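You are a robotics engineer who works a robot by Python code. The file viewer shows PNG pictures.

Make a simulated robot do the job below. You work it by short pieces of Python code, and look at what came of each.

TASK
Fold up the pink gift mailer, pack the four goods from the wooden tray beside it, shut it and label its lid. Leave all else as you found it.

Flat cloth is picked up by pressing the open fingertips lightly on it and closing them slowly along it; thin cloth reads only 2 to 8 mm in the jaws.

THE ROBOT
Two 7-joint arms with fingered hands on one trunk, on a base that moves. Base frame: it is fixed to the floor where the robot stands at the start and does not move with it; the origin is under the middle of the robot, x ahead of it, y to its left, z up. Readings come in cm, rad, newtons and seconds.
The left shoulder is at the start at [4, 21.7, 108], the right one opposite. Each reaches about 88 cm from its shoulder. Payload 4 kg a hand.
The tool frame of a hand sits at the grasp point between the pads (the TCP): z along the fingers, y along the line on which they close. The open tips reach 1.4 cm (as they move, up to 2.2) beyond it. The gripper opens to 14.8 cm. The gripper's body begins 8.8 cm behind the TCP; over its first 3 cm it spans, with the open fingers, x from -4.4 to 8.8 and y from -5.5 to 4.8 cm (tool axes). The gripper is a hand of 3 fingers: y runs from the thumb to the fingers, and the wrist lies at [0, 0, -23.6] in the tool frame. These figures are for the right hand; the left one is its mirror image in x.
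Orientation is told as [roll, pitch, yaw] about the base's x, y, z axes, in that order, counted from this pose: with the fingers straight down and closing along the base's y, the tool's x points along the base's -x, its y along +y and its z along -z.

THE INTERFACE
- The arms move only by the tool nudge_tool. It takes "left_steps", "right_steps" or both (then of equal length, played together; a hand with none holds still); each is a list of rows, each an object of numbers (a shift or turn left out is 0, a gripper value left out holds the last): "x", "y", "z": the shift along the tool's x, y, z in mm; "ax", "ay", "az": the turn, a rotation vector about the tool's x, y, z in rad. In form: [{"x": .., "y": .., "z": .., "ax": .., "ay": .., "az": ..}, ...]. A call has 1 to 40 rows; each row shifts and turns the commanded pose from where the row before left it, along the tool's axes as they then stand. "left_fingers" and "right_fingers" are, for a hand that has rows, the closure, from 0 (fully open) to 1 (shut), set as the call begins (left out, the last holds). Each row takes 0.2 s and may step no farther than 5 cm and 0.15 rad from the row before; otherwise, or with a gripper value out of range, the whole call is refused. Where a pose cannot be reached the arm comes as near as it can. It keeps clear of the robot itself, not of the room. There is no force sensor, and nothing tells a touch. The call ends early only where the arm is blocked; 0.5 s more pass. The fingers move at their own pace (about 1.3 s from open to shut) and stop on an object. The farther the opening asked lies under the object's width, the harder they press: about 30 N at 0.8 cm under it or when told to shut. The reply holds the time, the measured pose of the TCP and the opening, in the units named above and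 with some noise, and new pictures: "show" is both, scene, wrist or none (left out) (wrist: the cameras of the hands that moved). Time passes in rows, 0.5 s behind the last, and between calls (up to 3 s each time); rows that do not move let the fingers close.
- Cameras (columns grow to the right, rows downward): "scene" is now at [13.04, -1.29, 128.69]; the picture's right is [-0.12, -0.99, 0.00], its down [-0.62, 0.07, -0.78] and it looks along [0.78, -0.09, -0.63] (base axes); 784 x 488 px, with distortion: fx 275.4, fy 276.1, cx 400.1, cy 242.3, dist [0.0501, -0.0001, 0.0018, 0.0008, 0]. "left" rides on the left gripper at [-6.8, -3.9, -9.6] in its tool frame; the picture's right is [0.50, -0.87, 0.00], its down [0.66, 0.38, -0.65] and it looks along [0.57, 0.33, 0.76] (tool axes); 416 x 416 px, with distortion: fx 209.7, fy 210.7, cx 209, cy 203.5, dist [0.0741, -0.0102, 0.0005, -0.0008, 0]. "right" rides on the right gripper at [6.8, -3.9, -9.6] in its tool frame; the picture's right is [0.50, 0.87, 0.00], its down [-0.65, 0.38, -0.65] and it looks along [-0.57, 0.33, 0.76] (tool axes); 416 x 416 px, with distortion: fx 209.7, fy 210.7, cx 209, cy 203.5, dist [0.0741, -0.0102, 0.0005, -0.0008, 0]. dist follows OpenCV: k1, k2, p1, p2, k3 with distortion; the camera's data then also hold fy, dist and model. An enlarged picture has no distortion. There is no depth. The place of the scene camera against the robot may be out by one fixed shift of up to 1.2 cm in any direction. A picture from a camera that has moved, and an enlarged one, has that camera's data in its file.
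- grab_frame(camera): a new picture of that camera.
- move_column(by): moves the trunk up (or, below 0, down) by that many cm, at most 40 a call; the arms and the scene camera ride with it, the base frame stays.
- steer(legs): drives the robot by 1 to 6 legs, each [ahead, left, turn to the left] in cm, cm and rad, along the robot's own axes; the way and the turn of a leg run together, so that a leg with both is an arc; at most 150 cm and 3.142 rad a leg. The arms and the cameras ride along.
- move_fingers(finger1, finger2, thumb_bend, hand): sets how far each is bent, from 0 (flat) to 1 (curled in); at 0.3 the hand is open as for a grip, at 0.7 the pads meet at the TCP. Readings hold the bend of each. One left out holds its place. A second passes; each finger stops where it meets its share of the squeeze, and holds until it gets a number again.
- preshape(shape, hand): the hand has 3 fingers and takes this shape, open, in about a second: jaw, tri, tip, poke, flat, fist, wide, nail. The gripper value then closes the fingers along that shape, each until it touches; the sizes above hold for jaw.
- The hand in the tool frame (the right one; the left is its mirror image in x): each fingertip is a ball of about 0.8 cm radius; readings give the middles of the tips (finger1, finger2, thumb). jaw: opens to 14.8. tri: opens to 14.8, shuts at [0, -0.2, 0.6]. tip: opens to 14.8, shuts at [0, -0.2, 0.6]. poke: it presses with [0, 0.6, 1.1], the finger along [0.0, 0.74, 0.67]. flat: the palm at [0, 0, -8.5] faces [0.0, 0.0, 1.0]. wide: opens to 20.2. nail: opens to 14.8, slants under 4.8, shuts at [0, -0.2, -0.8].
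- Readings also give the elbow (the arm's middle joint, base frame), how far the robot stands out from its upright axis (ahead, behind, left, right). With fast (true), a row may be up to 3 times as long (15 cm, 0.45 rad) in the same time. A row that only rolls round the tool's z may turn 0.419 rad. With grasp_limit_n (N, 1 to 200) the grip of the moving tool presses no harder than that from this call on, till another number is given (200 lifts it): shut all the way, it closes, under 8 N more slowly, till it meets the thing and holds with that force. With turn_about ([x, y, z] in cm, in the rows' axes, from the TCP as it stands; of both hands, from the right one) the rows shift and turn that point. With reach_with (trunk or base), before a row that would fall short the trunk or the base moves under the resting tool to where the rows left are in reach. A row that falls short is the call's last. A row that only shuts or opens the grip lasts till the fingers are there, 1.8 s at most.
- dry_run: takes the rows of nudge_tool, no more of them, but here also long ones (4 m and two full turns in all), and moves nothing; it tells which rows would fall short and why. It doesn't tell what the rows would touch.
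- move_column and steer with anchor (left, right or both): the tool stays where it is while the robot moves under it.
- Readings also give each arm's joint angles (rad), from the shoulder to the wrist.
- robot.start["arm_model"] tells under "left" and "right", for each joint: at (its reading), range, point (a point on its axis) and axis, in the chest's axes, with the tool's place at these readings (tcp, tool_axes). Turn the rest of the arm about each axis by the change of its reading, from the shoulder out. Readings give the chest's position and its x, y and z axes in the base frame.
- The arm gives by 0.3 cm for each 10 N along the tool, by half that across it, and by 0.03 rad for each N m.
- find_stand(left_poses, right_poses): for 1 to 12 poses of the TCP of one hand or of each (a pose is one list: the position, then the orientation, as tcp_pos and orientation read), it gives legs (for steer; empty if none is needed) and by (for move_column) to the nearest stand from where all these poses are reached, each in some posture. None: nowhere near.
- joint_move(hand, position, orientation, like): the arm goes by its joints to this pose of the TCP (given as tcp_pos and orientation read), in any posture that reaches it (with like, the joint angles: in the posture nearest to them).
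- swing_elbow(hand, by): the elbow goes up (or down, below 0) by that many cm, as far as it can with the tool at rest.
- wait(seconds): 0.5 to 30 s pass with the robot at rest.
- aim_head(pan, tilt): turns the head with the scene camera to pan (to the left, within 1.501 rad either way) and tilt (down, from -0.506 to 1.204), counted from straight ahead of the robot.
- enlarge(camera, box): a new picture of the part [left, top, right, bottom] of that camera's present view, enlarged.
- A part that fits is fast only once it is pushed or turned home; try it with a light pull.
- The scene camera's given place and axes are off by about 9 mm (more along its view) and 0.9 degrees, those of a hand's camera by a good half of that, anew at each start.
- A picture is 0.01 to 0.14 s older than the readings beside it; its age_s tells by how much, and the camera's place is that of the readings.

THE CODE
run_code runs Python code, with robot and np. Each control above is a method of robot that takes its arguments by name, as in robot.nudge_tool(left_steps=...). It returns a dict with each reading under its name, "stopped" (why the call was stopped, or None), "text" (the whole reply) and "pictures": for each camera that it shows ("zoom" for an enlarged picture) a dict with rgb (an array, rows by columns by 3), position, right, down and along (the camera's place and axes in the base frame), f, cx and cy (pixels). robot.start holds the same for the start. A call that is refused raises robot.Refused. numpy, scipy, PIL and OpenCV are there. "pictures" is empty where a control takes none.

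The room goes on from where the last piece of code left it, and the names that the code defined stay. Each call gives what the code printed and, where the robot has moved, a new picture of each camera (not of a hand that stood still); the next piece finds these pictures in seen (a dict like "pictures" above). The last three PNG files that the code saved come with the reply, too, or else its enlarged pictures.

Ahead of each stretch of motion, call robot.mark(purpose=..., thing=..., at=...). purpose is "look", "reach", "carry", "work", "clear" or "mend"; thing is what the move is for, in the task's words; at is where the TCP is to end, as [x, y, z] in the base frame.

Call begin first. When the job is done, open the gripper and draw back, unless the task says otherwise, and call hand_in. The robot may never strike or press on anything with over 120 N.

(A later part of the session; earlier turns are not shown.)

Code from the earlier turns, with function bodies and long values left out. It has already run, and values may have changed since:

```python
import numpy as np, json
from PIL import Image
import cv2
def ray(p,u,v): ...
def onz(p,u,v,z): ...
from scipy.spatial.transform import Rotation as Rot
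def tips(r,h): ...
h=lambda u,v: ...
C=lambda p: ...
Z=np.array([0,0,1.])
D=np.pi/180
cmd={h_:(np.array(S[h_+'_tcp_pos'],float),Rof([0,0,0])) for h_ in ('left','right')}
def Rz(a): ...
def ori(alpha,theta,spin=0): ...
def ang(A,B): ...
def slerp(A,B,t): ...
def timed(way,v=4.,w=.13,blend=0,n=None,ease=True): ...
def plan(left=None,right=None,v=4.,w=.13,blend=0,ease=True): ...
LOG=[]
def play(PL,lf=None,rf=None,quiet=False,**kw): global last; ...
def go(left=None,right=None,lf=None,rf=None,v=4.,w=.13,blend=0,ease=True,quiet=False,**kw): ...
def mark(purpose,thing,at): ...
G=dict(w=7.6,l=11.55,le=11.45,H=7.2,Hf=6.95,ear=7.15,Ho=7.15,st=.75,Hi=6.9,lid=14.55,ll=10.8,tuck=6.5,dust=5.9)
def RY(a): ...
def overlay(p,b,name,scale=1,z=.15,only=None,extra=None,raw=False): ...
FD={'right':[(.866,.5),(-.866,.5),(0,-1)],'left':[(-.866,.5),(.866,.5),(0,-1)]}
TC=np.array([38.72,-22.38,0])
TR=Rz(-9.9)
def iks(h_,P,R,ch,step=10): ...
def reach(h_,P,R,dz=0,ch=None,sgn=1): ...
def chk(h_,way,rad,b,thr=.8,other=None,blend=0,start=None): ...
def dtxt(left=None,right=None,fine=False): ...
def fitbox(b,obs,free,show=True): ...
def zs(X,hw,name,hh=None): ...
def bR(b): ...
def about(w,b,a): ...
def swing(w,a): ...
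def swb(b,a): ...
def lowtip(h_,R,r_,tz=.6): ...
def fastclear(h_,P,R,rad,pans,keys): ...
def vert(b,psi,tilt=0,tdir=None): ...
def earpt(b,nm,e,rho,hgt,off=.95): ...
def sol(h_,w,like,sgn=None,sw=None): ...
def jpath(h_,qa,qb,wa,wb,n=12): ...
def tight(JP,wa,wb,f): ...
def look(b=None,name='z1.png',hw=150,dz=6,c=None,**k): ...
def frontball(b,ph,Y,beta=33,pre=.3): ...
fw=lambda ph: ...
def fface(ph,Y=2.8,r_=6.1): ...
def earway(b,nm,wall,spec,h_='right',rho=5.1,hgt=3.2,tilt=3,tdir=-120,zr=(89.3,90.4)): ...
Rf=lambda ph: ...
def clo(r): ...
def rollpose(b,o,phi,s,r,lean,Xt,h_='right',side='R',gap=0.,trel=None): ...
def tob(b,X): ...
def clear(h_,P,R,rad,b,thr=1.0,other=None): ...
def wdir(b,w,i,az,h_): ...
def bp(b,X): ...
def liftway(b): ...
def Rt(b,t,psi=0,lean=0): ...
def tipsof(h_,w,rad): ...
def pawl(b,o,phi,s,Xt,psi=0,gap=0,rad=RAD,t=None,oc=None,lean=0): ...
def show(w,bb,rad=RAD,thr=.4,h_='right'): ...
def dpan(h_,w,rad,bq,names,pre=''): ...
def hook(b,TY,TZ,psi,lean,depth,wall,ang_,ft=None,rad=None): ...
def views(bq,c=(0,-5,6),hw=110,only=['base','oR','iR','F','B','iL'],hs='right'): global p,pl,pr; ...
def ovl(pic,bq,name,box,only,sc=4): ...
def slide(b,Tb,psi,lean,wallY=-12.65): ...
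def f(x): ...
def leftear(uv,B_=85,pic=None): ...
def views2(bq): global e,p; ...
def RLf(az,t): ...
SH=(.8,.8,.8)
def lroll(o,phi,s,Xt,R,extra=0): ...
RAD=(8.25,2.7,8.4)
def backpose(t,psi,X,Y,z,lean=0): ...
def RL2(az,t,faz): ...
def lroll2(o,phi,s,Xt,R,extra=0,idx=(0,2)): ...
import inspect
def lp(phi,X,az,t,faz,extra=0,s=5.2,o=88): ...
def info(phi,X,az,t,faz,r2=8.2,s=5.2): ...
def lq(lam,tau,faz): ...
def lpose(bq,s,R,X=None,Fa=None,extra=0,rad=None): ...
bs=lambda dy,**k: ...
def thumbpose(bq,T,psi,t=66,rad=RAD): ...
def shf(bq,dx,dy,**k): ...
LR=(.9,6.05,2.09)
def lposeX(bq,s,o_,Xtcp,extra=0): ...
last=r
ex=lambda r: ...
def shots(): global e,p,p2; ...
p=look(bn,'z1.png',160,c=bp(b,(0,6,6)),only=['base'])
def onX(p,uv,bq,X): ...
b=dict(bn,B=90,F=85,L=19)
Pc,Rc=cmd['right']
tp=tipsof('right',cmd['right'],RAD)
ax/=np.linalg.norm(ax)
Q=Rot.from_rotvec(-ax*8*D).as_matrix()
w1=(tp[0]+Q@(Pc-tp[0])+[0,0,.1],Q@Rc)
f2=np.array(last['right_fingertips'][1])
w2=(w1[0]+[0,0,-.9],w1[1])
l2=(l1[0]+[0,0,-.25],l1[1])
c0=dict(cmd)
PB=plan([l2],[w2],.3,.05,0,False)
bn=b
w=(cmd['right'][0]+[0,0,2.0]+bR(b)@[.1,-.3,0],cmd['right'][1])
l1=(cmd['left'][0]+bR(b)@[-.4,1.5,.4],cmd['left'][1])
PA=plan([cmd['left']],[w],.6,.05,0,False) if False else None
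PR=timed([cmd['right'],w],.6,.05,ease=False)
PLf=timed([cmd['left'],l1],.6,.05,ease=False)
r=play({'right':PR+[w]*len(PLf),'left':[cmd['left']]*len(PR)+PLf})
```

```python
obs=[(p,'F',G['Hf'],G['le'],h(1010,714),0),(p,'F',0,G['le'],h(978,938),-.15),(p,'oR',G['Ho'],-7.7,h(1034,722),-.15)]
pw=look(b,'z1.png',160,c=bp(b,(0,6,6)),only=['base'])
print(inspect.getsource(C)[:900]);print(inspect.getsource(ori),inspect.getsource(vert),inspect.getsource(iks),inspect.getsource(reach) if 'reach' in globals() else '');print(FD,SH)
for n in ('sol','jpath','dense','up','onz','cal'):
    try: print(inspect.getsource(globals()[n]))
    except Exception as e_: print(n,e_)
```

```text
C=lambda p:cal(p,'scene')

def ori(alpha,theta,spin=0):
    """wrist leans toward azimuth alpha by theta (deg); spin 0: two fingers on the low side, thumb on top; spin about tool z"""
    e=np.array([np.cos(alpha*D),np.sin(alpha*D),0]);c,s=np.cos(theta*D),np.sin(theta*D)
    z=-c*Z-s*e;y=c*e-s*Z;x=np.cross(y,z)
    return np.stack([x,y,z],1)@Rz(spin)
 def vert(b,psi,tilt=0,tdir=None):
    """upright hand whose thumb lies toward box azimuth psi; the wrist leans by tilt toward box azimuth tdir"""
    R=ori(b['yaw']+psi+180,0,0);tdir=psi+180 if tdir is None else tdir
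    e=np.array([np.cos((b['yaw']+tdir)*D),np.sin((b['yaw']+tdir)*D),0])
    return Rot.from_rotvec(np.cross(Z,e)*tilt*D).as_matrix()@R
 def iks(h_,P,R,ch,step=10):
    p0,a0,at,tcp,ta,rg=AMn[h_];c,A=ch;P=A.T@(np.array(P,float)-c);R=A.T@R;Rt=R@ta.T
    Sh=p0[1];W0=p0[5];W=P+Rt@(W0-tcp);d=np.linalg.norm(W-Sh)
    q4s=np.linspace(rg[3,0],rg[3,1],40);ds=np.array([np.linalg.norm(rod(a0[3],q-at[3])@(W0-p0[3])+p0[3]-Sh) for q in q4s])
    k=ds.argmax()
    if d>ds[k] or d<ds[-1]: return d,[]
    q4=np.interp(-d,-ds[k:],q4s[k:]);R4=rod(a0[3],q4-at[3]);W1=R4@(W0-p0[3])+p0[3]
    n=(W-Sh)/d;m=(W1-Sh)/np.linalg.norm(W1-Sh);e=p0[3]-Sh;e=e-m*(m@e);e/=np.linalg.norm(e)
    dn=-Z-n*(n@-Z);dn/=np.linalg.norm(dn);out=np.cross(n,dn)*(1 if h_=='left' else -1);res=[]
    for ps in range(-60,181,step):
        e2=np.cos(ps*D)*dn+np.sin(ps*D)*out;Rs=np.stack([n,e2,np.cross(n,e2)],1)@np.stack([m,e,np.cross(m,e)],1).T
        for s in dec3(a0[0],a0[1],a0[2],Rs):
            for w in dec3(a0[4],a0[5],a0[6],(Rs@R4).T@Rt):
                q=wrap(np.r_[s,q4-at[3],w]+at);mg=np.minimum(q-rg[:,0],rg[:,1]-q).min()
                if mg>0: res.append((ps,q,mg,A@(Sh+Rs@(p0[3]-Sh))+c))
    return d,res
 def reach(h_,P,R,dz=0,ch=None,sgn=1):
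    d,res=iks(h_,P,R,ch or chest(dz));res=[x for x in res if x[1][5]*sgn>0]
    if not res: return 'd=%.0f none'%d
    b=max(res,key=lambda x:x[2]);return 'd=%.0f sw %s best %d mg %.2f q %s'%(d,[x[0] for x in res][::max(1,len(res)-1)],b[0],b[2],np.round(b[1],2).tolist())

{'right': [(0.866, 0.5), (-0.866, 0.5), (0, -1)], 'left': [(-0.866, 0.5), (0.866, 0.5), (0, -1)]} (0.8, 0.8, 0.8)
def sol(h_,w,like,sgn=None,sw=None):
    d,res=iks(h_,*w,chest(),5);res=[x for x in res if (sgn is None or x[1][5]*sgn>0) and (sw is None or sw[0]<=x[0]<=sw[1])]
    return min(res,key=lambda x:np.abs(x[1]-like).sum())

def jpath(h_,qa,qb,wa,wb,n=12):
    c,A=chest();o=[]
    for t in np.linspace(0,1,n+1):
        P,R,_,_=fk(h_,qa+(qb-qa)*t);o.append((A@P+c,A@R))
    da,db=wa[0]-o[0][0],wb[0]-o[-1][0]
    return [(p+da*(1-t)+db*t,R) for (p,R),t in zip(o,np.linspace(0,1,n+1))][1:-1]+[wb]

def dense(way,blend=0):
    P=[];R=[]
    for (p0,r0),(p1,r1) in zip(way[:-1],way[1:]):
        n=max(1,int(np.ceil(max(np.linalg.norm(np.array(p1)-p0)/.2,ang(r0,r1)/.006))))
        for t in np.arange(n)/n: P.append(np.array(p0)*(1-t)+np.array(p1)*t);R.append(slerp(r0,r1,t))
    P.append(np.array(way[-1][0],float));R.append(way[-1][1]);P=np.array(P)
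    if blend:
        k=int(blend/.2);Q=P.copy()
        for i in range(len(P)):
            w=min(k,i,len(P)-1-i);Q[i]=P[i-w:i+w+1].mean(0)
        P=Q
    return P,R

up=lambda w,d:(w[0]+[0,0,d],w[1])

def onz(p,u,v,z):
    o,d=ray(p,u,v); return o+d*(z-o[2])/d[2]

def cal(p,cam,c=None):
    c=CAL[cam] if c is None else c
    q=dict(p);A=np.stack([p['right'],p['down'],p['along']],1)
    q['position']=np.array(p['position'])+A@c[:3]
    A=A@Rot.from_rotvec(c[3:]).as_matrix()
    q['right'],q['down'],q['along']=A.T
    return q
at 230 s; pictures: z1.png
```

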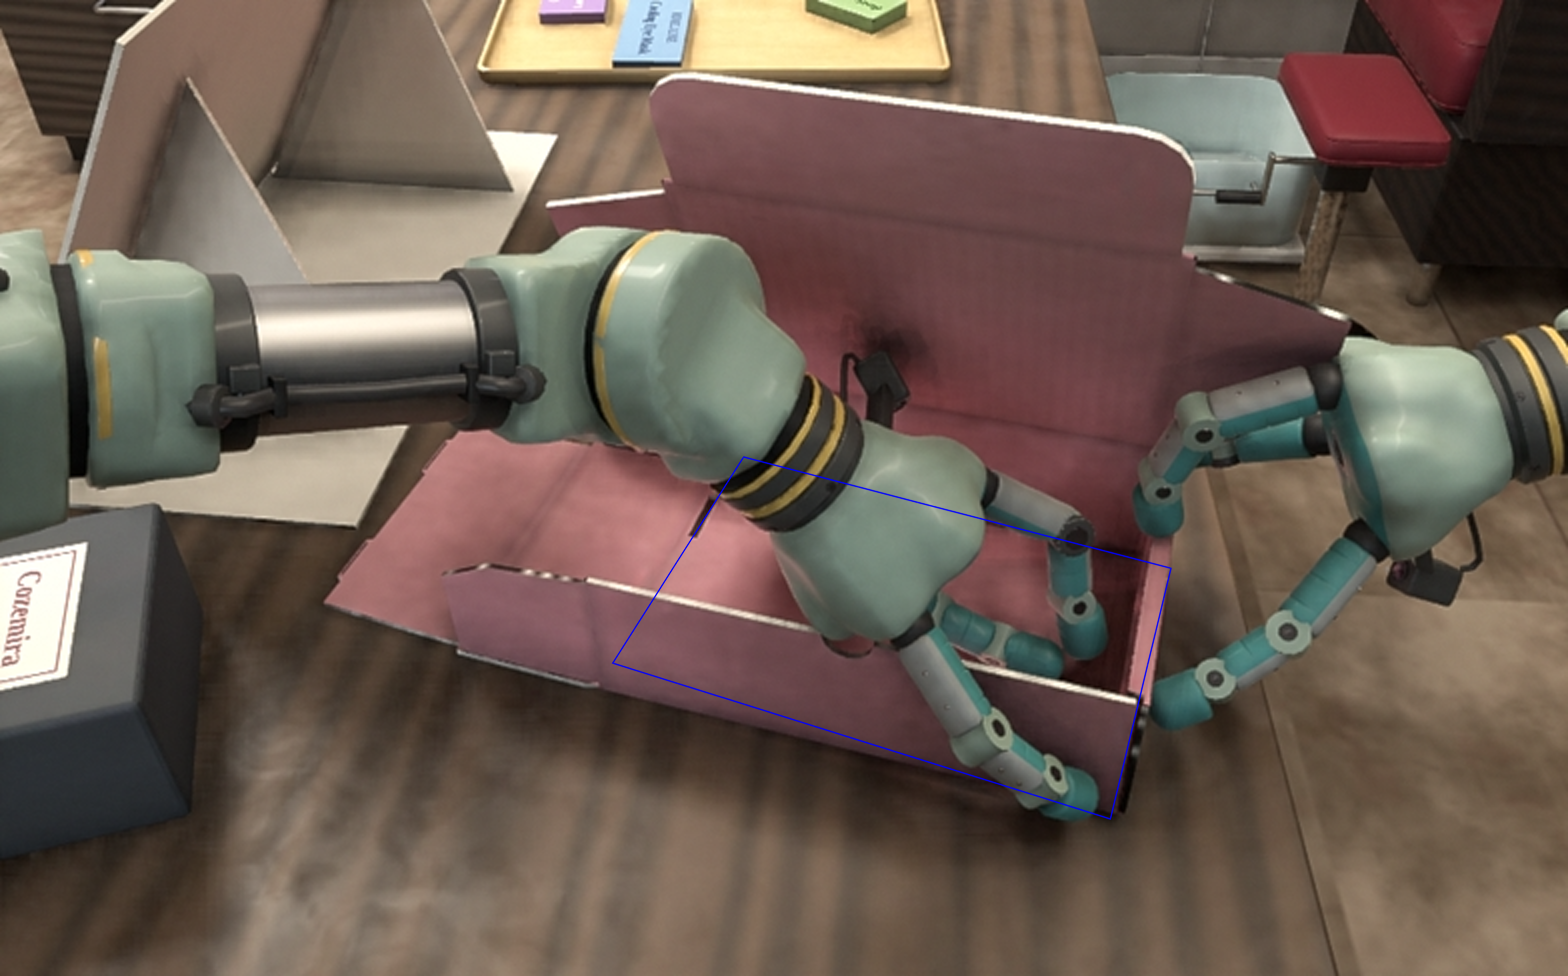

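```python
obs=[(pw,'F',G['Hf'],G['le'],h(1137,702),0),(pw,'F',G['Hf'],-G['le'],h(587,580),0),(pw,'F',0,G['le'],h(1120,812),-.15),(pw,'F',0,-G['le'],h(600,687),-.15),
(pw,'iL',G['Hi'],7.03,h(325,601),.15),(pw,'oL',G['Ho'],7.7,h(456,651),.15),(pw,'oR',G['Ho'],-7.7,h(1149,708),-.15),
(pw,'dL',5.9,-11.9,h(547,204),0),(pw,'dR',5.9,11.9,h(1349,319),0),(pw,'lid',G['lid'],10.8,h(663,182),0),(pw,'lid',G['lid'],-10.8,h(1197,259),0)]
b=fitbox(dict(b,yaw=-24,F=89,B=90,oR=90,iR=180,eFR=90,eBR=90),obs,['x','y','yaw','F','L']);BOX=b
print([tob(b,x).tolist() for x in tips(last,'left')],[tob(b,x).tolist() for x in tips(last,'right')])
# left: out of the box, to a waiting pose on the left, already turned for the ears
def RLt(bq,t,psi=0,lean=0):
    Q=Rz(-psi)@RY(-lean)
    return wdir(bq,Q@[0,np.sin(t*D),np.cos(t*D)],1,Q@[0,-np.cos(t*D),np.sin(t*D)],'left')
Pl,Rl=cmd['left'];Bm=bR(b)
parkL=(np.array([50,27,104.]),RLt(dict(b,yaw=20),55))
wayL=[(Pl+Bm@[-.7,1.2,1.5],Rl),(Pl+Bm@[-2,3.5,8.5],Rl),(Pl+Bm@[-6,12,14],slerp(Rl,parkL[1],.3)),parkL]
print(np.degrees(ang(Rl,parkL[1])),chk('left',wayL,LR,b,.8,blend=1.5),dtxt(left=wayL,fine=True),reach('left',*parkL))
Pr,Rr=cmd['right'];RC=(8.25,(-1,-1.4),8.4)
bT=dict(b,yaw=80.1,**dict(zip('xy',(TC+TR@[19.5,20,0])[:2])));print(bT['x'],bT['y'])
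for psi in (0,180):
    g0=(bp(b,(-7.7,0,4.9)),vert(b,psi,4,180));g1=(bp(bT,(-7.7,0,4.9)),vert(bT,psi,4,180))
    print(psi,np.degrees(ang(Rr,g0[1])),reach('right',*g0),reach('right',*g1))
print(last['right_joint angles'])
```

```text
{'x': 62.82, 'y': -9.2, 'yaw': -22.71, 'F': 89.16, 'L': 21.02} res [ 0.5 -0.3  0.5  0.7 -4.2 -0.9  1.4  1.8 -2.9  3.3  1.   0.6 -2.  -3.9  2.9 -1.9 -1.8  3.2  2.6 -0.7  2.1  1.3]
[[-2.69, -7.79, 2.29], [-9.16, -10.02, 2.47], [-2.1, -9.18, 3.47]] [[-6.06, -12.87, 5.08], [1.17, -11.81, 8.6], [8.17, -9.28, 4.93]]
113.47572037339265 {'F': ('f1t', 0.67, 0, [56.7, -14.7, 89.6]), 'lid': ('cam', -0.64, 8, [56.3, -11.5, 96.8]), 'tuck': ('cam', -0.34, 9, [56.3, -10.9, 97.6])} every row is in reach d=41 sw [20, 160] best 30 mg 0.53 q [0.55, 0.79, 0.18, 1.98, -2.14, 2.17, 0.84]
61.36821386560628 -6.030430932353006
0 71.1381048727822 d=47 sw [70, 150] best 100 mg 0.76 q [1.67, 0.36, -1.75, 1.72, -2.09, 1.71, 1.23] d=50 sw [60, 140] best 100 mg 0.79 q [1.67, 0.52, -1.77, 1.57, -1.94, 1.62, -0.85]
180 164.92806881106912 d=47 sw [70, 150] best 100 mg 0.76 q [1.67, 0.36, -1.75, 1.72, -2.09, 1.71, -1.91] d=50 sw [60, 140] best 90 mg 0.73 q [1.55, 0.53, -1.57, 1.57, -2.13, 1.8, 2.22]
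[1.332, 1.023, -1.578, 1.534, -0.709, 1.018, 0.278]
at 230 s; pictures: scene
```

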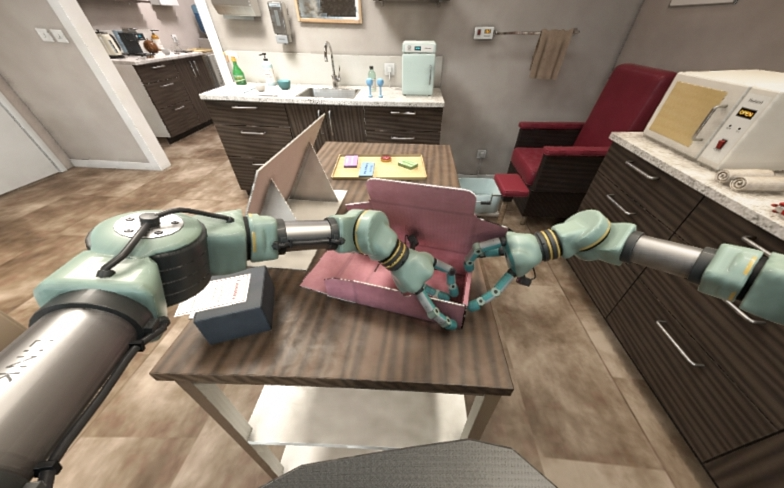

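```python
def leanF(R,a,bq=None): return Rot.from_rotvec(-bR(bq or b)[:,1]*a*D).as_matrix()@R
L1=[(Pl+Bm@[-.8,1.0,1.4],Rl),(Pl+Bm@[-2.4,3,6.5],leanF(Rl,6)),(Pl+Bm@[-4,6,10],leanF(Rl,8))]
L2=[(Pl+Bm@[-9,16,14],slerp(leanF(Rl,8),parkL[1],.35)),parkL]
zr=Rr[:,2]
R1_=[(Pr+Bm@[.8,-.6,.4],Rr),(Pr+Bm@[1.2,-1,1]-zr*4,Rr),(Pr+Bm@[-1.5,-3,3]-zr*5.5,Rr)]
g0=(bp(b,(-7.6,0,4.7)),vert(b,0,4,180))
R2_=[(bp(b,(-8,-12,14.5)),slerp(Rr,g0[1],.45)),(bp(b,(-8.4,-3,12)),slerp(Rr,g0[1],.9)),(bp(b,(-8.2,0,9.3)),g0[1])]
print(chk('left',L1,LR,b,.8,blend=1),chk('left',L2,(4,4,4),b,1.5,blend=3,start=L1[-1]))
print(chk('right',R1_,RC,b,.8,blend=.6),chk('right',R2_,(6,6,6),b,1.2,blend=2.5,start=R1_[-1]),chk('right',[g0],(3.2,3.2,3.2),b,1.2,start=R2_[-1]))
print(dtxt(left=L1+L2,right=R1_+R2_,fine=True))
```

```text
{'F': ('f1t', 0.73, 0, [56.6, -14.8, 89.5]), 'lid': ('cam', 0.54, 0, [56.6, -14.8, 89.5])} {}
{'B': ('f2t', 0.26, 0, [60.2, -19.6, 95.7]), 'eBR': ('f2d', 0.48, 0, [60.2, -19.6, 95.7]), 'oR': ('f2m', 0.45, 0, [60.2, -19.6, 95.7]), 'dR': ('f1p', -0.64, 5, [59.9, -23.9, 97.9])} {'dR': ('f2t', 0.46, 0, [55.9, -25.3, 100.5])} {'F': ('f0t', 0.47, 4, [55.8, -6.3, 91.0])}
every row is in reach
at 230 s; pictures: scene
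```

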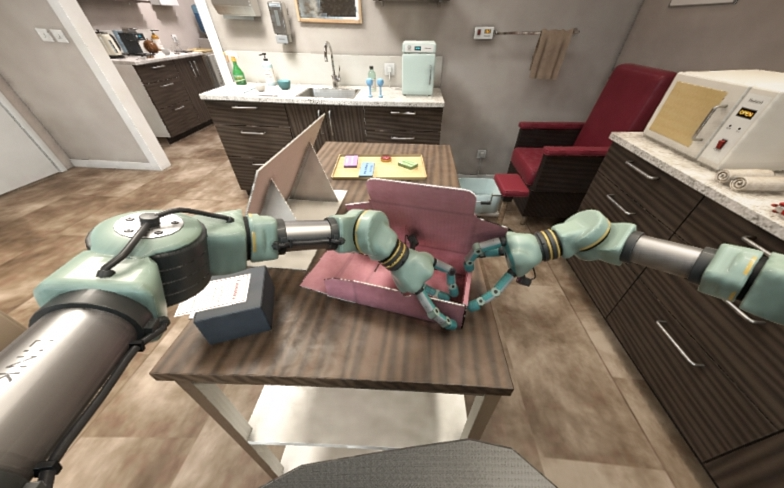

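```python
R1_=[(Pr+Bm@[.6,-.7,.2],Rr),(Pr+Bm@[.6,-4.3,.4],Rr),(Pr+Bm@[-2.5,-5.5,1.2],Rr),(Pr+Bm@[-6,-5,4],Rr)]
R2_=[(bp(b,(-8.5,-11,15)),slerp(Rr,g0[1],.45)),(bp(b,(-8.6,-3,12.5)),slerp(Rr,g0[1],.9)),(bp(b,(-8.3,0,9.5)),g0[1])]
c1=chk('right',R1_,RC,b,.8,blend=.6);c2=chk('right',R2_,(6,6,6),b,1.2,blend=2.5,start=R1_[-1]);print(c1,c2)
if min([v[1] for v in list(c1.values())+list(c2.values())]+[9])>.1:
    mark('clear','right side wall of the mailer',R1_[-1][0])
    r=go(left=L1,right=R1_,v=2.2,w=.1,blend=.7,quiet=True)
    mark('reach','front wall of the mailer',R2_[-1][0])
    r=go(left=L2,right=R2_,lf=.3,rf=clo(3.6),v=4,w=.14,blend=2.5)
    pw=look(b,'z1.png',160,c=bp(b,(0,6,6)))
```

```text
{'B': ('f2t', 0.11, 0, [60.0, -19.8, 95.6]), 'eBR': ('f2d', 0.25, 1, [59.7, -20.6, 95.6]), 'oR': ('f2t', 0.21, 2, [59.3, -21.5, 95.7]), 'iR': ('f2d', 0.64, 0, [60.0, -19.8, 95.6]), 'dR': ('f1p', 0.36, 0, [60.0, -19.8, 95.6])} {}
left tcp [ 50.03  27.03 104.28] err [0.03 0.03 0.28] rot [ 0.004 -0.008 -0.003] gap 10.01 bend [0.42, 0.42, 0.43]
   tips [[44.72, 26.44, 101.36], [51.28, 23.27, 108.81], [54.52, 29.91, 101.52]] q [2.136, 1.407, -2.135, 1.995, -1.012, 0.979, 0.853]
right tcp [54.92 -5.91 96.09] err [-0.241  0.081  0.29 ] rot [ 0.    -0.031  0.008] gap 5.64 bend [0.55, 0.55, 0.54]
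   tips [[52.2, -8.14, 95.33], [54.51, -2.35, 95.43], [58.33, -7.35, 95.86]] q [1.983, 0.304, -2.019, 1.778, -1.742, 1.428, 1.339]
at 237 s; pictures: scene, right, left, z1.png
```

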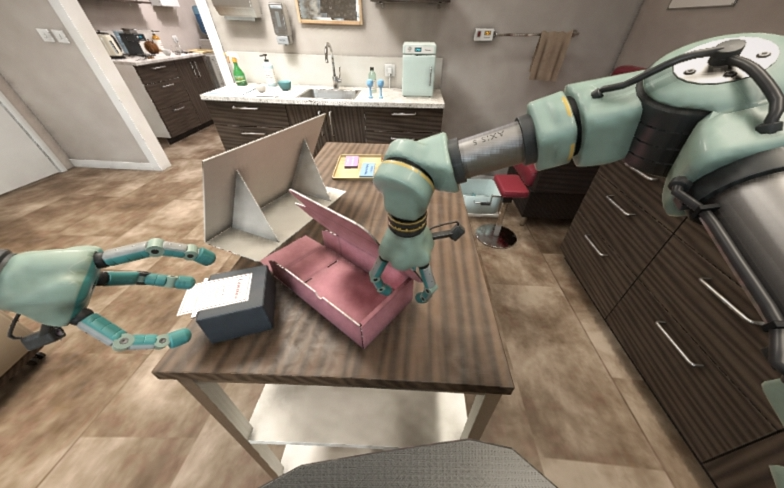

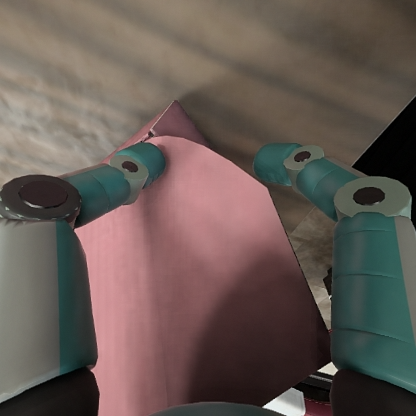

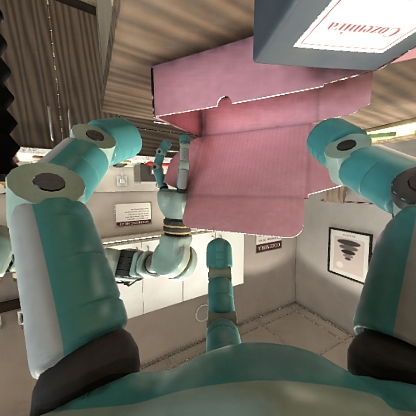

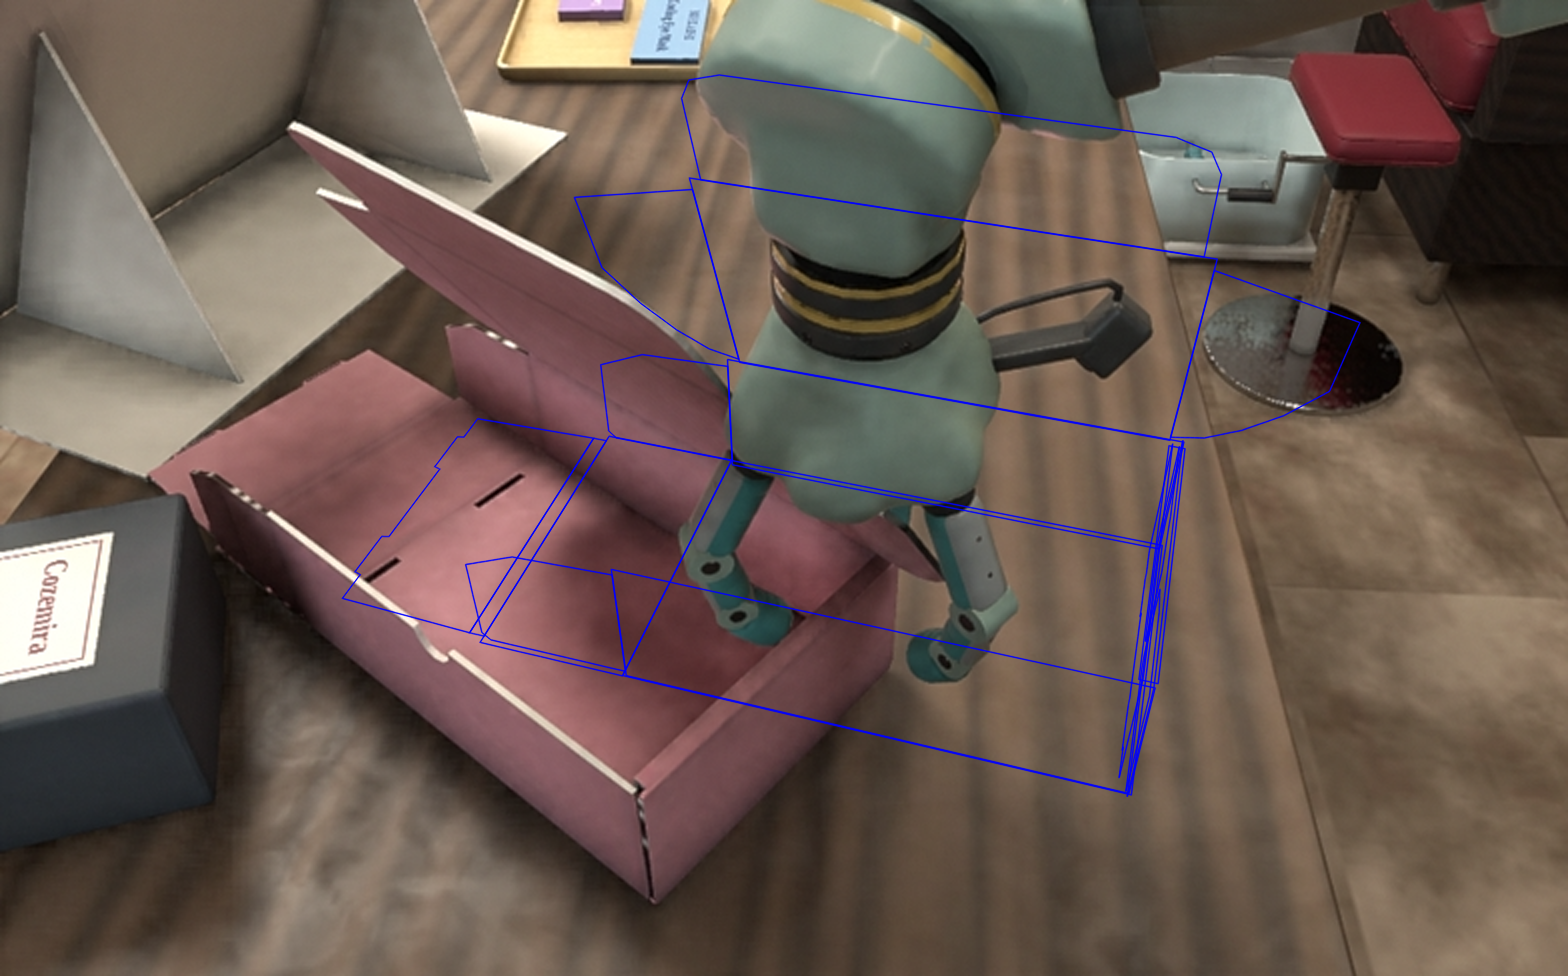

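```python
obs=[(pw,'F',G['Hf'],G['le'],h(637,788),0),(pw,'F',G['Hf'],-G['le'],h(270,512),0),(pw,'F',0,G['le'],h(650,898),-.15),(pw,'F',0,-G['le'],h(300,615),-.15),
(pw,'iL',G['Hi'],7.03,h(150,475),.15),(pw,'iL',G['Hi'],-7.03,h(367,349),.15),(pw,'oR',G['Ho'],-7.7,h(645,795),-.15),(pw,'oR',0,7.7,h(892,665),-.15),
(pw,'dL',5.9,-11.9,h(319,191),0),(pw,'dR',5.9,6.6,h(940,578),0),(pw,'eBL',7.15,-5.3,h(447,329),0)]
b_old=dict(b)
b=fitbox(dict(b,x=64,y=8,yaw=-55),obs,['x','y','yaw','F','B','L']);BOX=b
print('easel near',onz(pw,*h(150,478),86.4),'far',onz(pw,*h(566,133),86.4))
pe=zs([88,30,95],110,'z2.png');Image.fromarray(cv2.resize(pe['rgb'],None,fx=2,fy=2,interpolation=cv2.INTER_CUBIC)).save('z2.png')
overlay(pw,b,'z1.png',2)
Image.fromarray(cv2.resize(robot.start['pictures']['scene']['rgb'][60:340,140:460],None,fx=4,fy=4,interpolation=cv2.INTER_CUBIC)).save('z3.png')
print(clear('right',*cmd['right'],(3.6,3.6,3.6),b,1.5),tob(b,cmd['right'][0]))
for r_ in LOG[-2:]: print(r_['clock'],r_['left_tcp_pos'],r_['right_tcp_pos'],r_['left_bend'],r_['right_bend'],r_['stopped'])
```

```text
{'x': 62.6, 'y': 5.79, 'yaw': -46.04, 'F': 89.98, 'B': 96.05, 'L': 24.43} res [-0.3  1.   0.7 -0.8 -1.   0.7  2.7  2.4  1.3 -0.3  3.   1.2 -2.  -0.9 -1.1 -0.4 -2.2  1.4  1.9 -3.1 -2.   0.9]
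easel near [76.463 29.235 86.4  ] far [112.739   8.369  86.4  ]
{'B': ('f2t', 1.16), 'oR': ('f1t', 0.69), 'sR': ('f1t', 0.68), 'iR': ('f1t', 0.77), 'lid': ('palm', -0.65), 'tuck': ('palm', -0.19), 'dR': ('palm', -0.99)} [  3.32 -13.53   9.5 ]
232.6 [55.41, -8.23, 99.02] [52.19, -21.17, 99.18] [0.72, 0.42, 0.64] [0.31, 0.85, 0.31] None
237.4 [50.03, 27.03, 104.28] [54.92, -5.91, 96.09] [0.42, 0.42, 0.43] [0.55, 0.55, 0.54] None
at 237 s; pictures: z2.png, z1.png, z3.png
```

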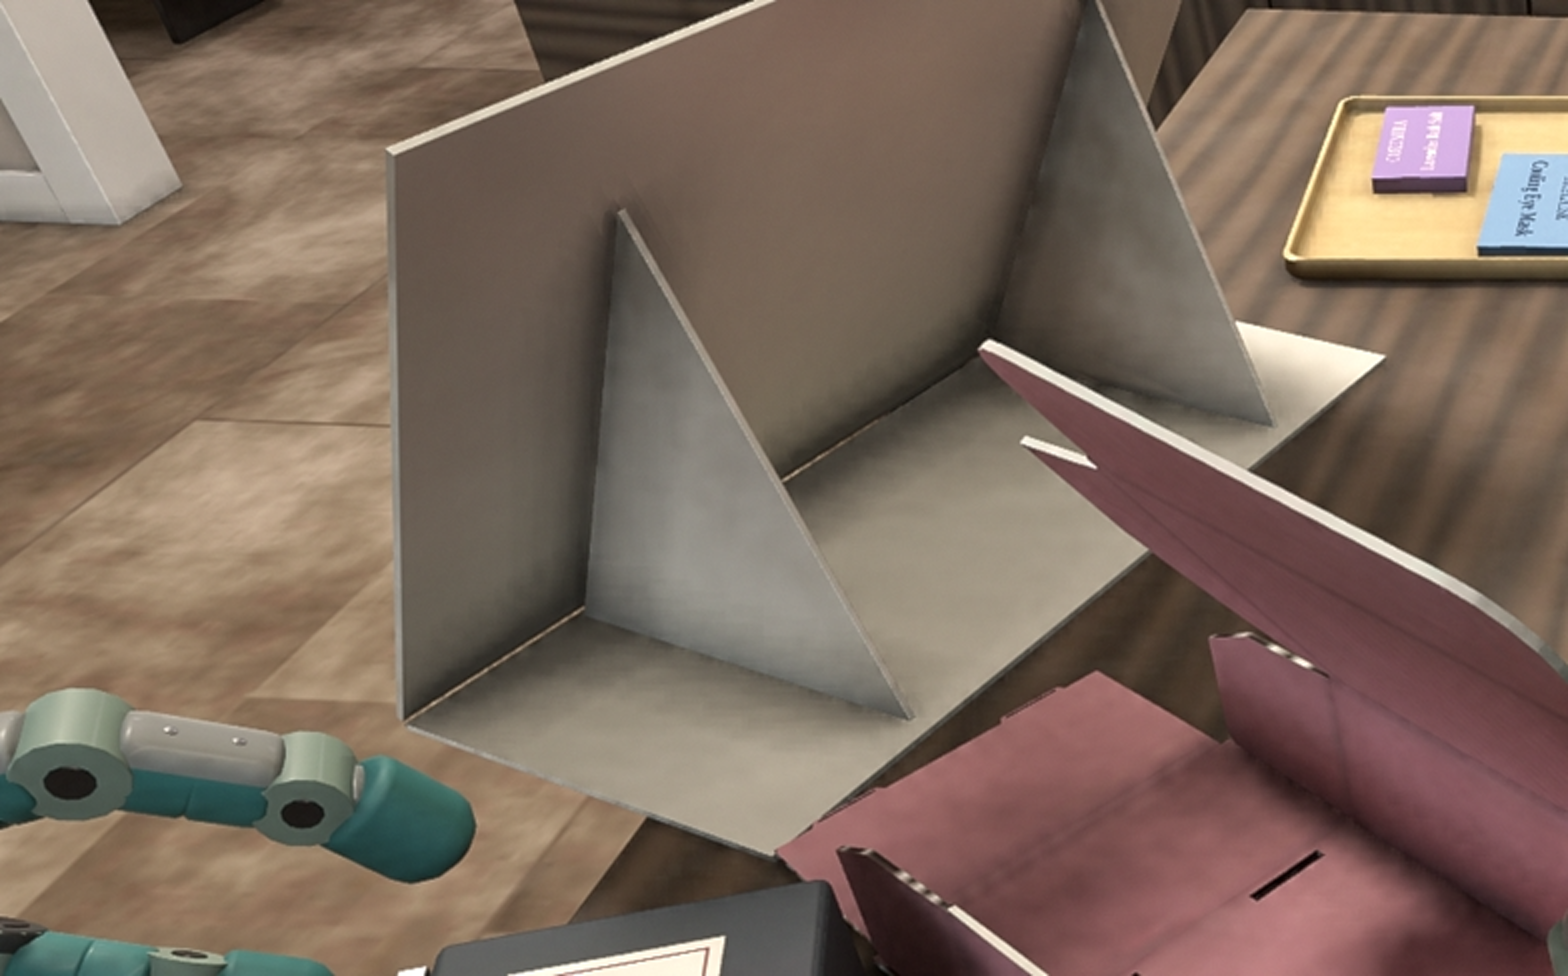

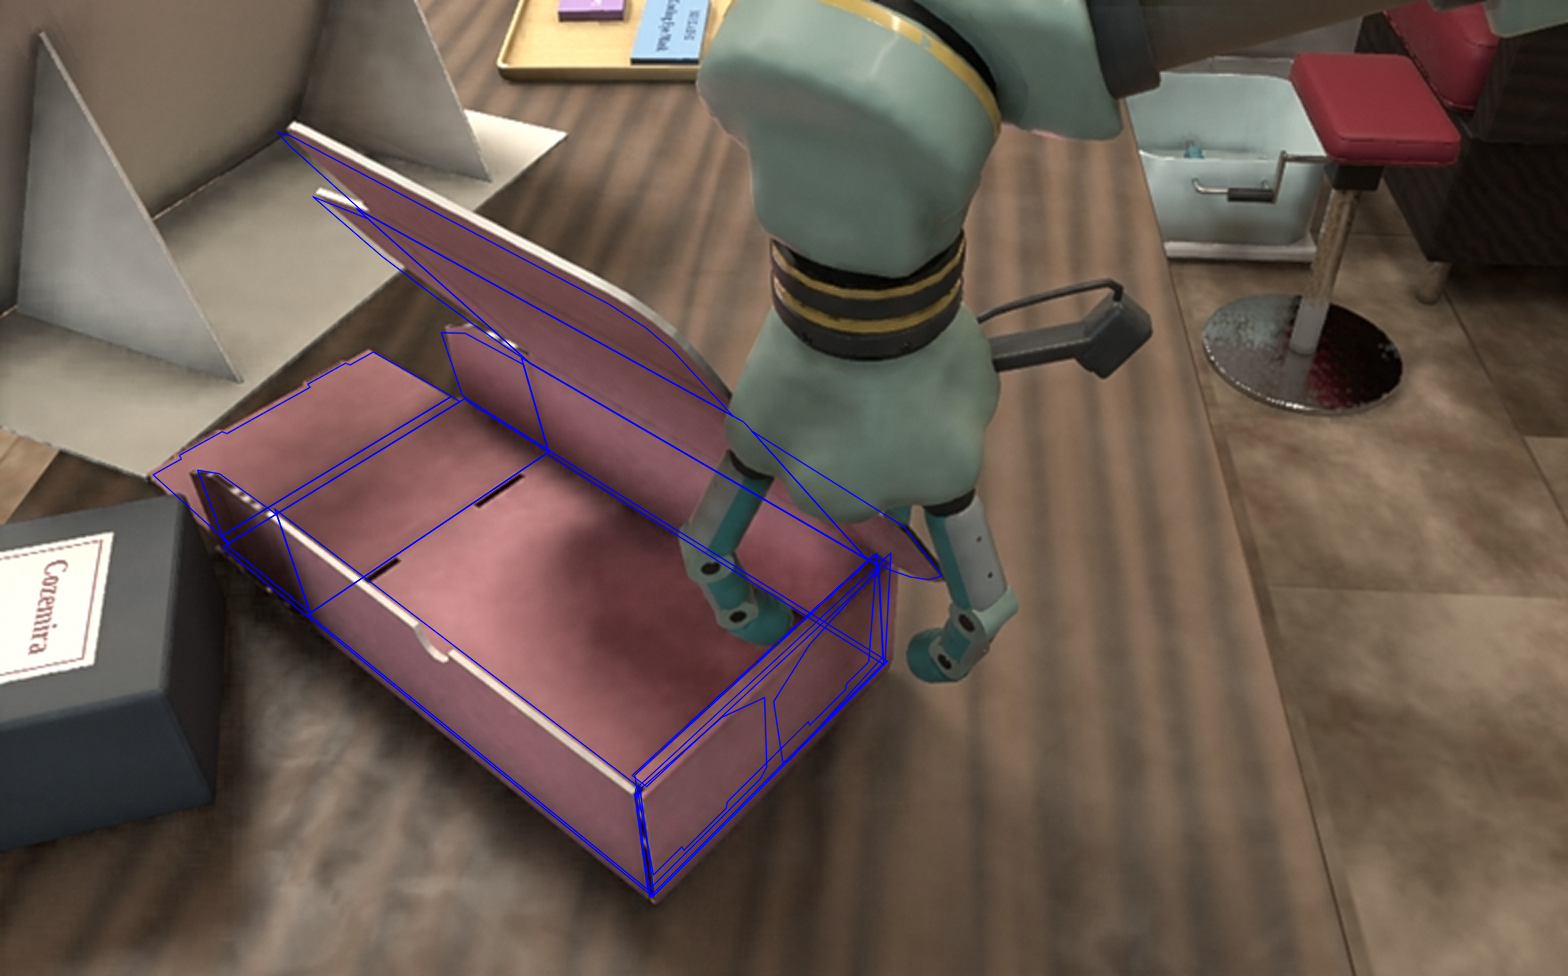

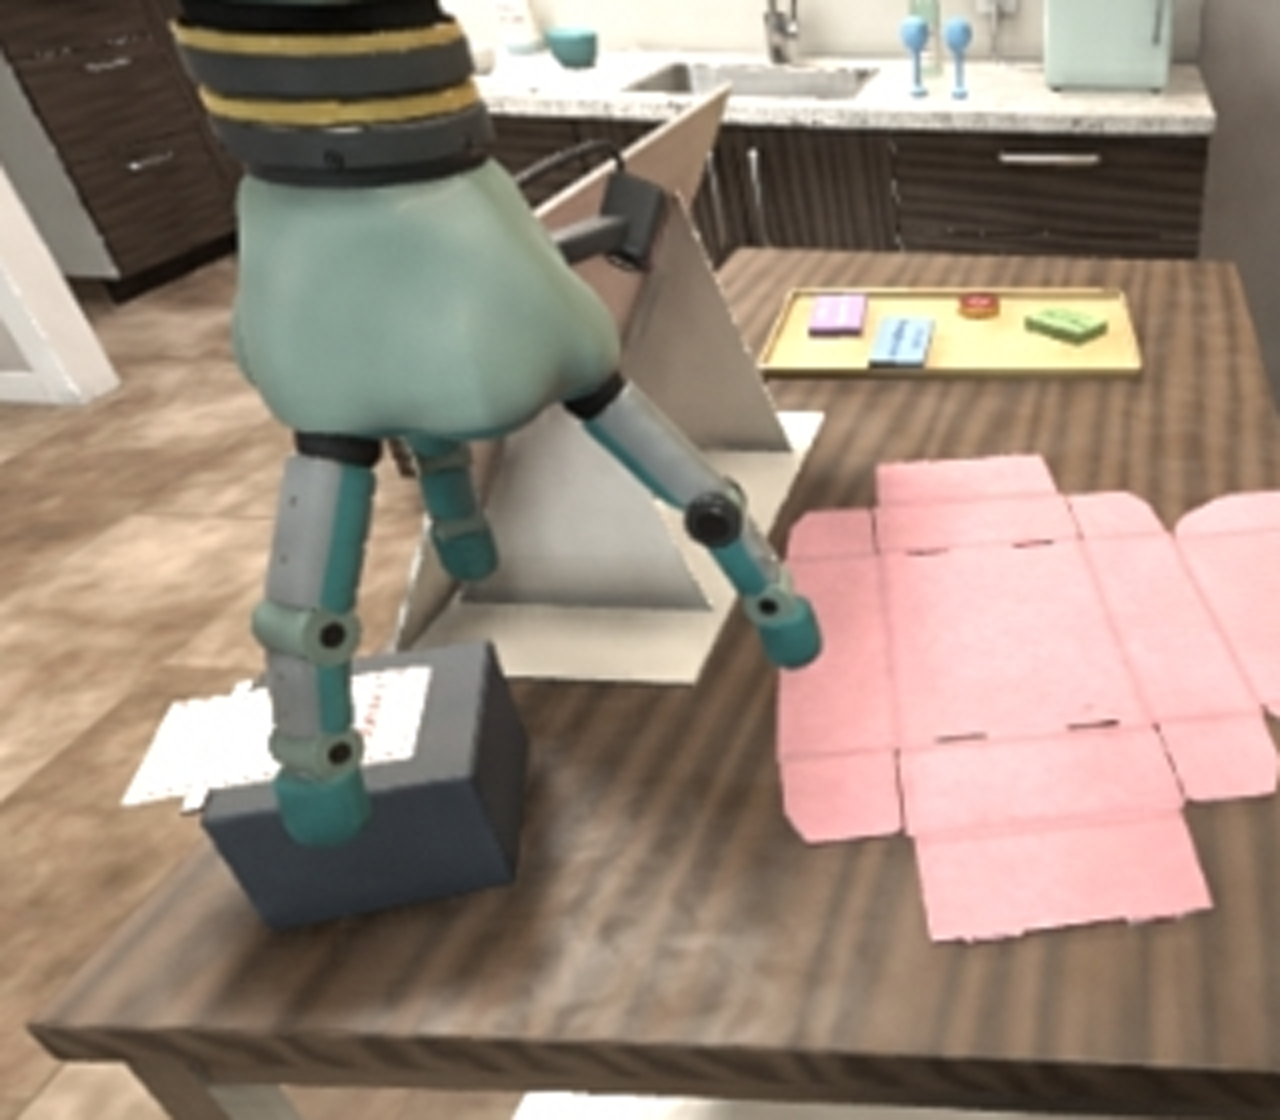

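```python
ps=C(robot.start['pictures']['scene']);print({k:ps[k] for k in ps if k!='rgb'})
s_=lambda u,v:((u+.5)/4-.5+140,(v+.5)/4-.5+60)
A0=onz(ps,*s_(697,681),86.45);B0=onz(ps,*s_(823,412),86.45);G0=onz(ps,*s_(712,607),86.45);print('orig',A0,B0,G0,np.degrees(np.arctan2(*(B0-A0)[1::-1])))
E={n:onz(pe,*h(*uv),86.45) for n,uv in dict(A=(775,853),B=(1384,356),Cn=(405,724),g1=(910,718),g1b=(586,610),g2=(1272,424),g2b=(990,340)).items()}
print(E);ex_=(E['B']-E['A'])/np.linalg.norm(E['B']-E['A']);ey_=np.cross(Z,ex_);print(np.degrees(np.arctan2(ex_[1],ex_[0])))
for n,v in E.items(): print(n,np.round([(v-E['A'])@ex_,(v-E['A'])@ey_],1),'table',np.round((TR.T@(v-TC))[:2],1))
o,d=ray(pe,*h(392,153));t=((E['Cn']-o)@ex_)/(d@ex_);print('panel top',o+t*d)
o,d=ray(pe,*h(622,212));t=((E['g1']-o)@ex_)/(d@ex_);print('gusset top',o+t*d)
print('disp now',onz(pw,*h(212,803),86.15),'orig',onz(ps,*s_(513,880),86.15))
```

```text
{'position': array([ 13.243,   0.238, 127.943]), 'right': array([-0.125, -0.992,  0.01 ]), 'down': array([-0.622,  0.071, -0.78 ]), 'along': array([ 0.773, -0.104, -0.626]), 'f': 275.4, 'cx': 400.1, 'cy': 242.3, 'fy': 276.1, 'dist': array([ 0.05 , -0.   ,  0.002,  0.001,  0.   ]), 'model': 'radial', 'age_s': 0.046}
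orig [71.904 14.379 86.45 ] [113.553   7.666  86.45 ] [80.6   14.352 86.45 ] -9.156839664013203
{'A': array([76.644, 29.385, 86.45 ]), 'B': array([112.555,   8.332,  86.45 ]), 'Cn': array([86.071, 45.734, 86.45 ]), 'g1': array([84.269, 26.186, 86.45 ]), 'g1b': array([93.379, 41.322, 86.45 ]), 'g2': array([106.125,  13.578,  86.45 ]), 'g2b': array([116.446,  28.747,  86.45 ])}
-30.381090384589264
A [0. 0.] table [28.5 57.5]
B [41.6  0. ] table [67.5 42.9]
Cn [-0.1 18.9] table [34.9 75.2]
g1 [8.2 1.1] table [36.5 55.7]
g1b [ 8.4 18.8] table [42.9 72.2]
g2 [33.4  1.3] table [60.2 47. ]
g2b [34.7 19.6] table [67.8 63.7]
panel top [ 78.568  32.936 112.45 ]
gusset top [ 87.208  31.201 106.703]
disp now [55.602 21.546 86.15 ] orig [55.879 21.663 86.15 ]
at 237 s; pictures: none, as the robot has not moved
```

```python
EA=np.array([76.64,29.39,0.]);ER=Rz(-30.4)
Pr,Rr=cmd['right'];Bm=bR(b)
way=[(Pr+Bm@[2.2,-2.5,1.0],Rr),(Pr+Bm@[2.2,-8,2.0],Rr),(Pr+Bm@[-1,-11.5,3],Rr)]
for bq in (b,dict(b,B=90,L=20),dict(b,B=87,L=18)): print([clear('right',*w,(3.6,3.6,3.6),bq,2) for w in way])
print(dtxt(right=way,fine=True),[np.round(w[0],1) for w in way])
```

```text
[{'lid': ('f1p', 1.19), 'dR': ('f1p', -0.88)}, {'dR': ('f1p', 0.63)}, {}]
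[{'lid': ('palm', 1.64), 'dR': ('palm', -0.21)}, {}, {}]
[{'lid': ('palm', 1.94), 'dR': ('palm', -0.04)}, {}, {}]
every row is in reach [array([54.9, -9.3, 96.8]), array([ 50.9, -13.1,  97.8]), array([ 46.2, -13.3,  98.8])]
at 237 s; pictures: scene
```

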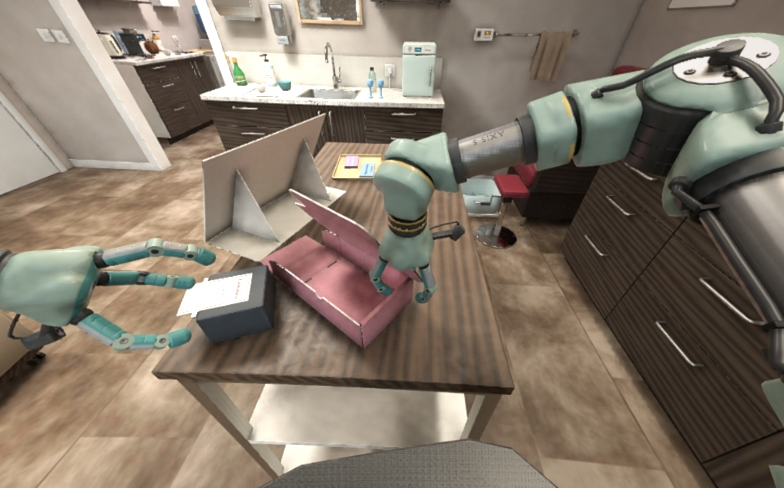

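```python
way=[(Pr+Bm@[.6,-.6,3.5],Rr),(Pr+Bm@[.8,-6,4.5],Rr),(Pr+Bm@[-.5,-11.5,4.5],Rr)]
for bq in (b,dict(b,B=90,L=20),dict(b,B=87,L=18)): print([clear('right',*w,(3.6,3.6,3.6),bq,1.5) for w in way])
mark('mend','lid of the mailer',way[-1][0])
r=go(right=way,v=2,blend=1)
pw=look(b,'z1.png',160,c=bp(b,(0,0,6)))
```

```text
[{'lid': ('f1p', -0.49), 'tuck': ('f1p', 0.07), 'dR': ('f1p', -0.57)}, {'dR': ('f1m', 0.21)}, {}]
[{'lid': ('f2t', 1.45), 'tuck': ('palm', 0.43), 'dR': ('f2t', 0.52)}, {}, {}]
[{'lid': ('f2t', 1.05), 'tuck': ('palm', 0.41), 'dR': ('f2t', -0.31)}, {'dR': ('f2t', 0.83)}, {}]
right tcp [ 46.34 -13.11 100.37] err [-0.196  0.503  0.07 ] rot [-0.001 -0.004  0.004] gap 5.42 bend [0.55, 0.55, 0.55]
   tips [[43.59, -15.32, 99.68], [45.93, -9.55, 99.71], [49.74, -14.42, 100.01]] q [2.145, 0.557, -2.011, 2.166, -1.721, 1.473, 1.431]
at 240 s; pictures: scene, right, z1.png
```

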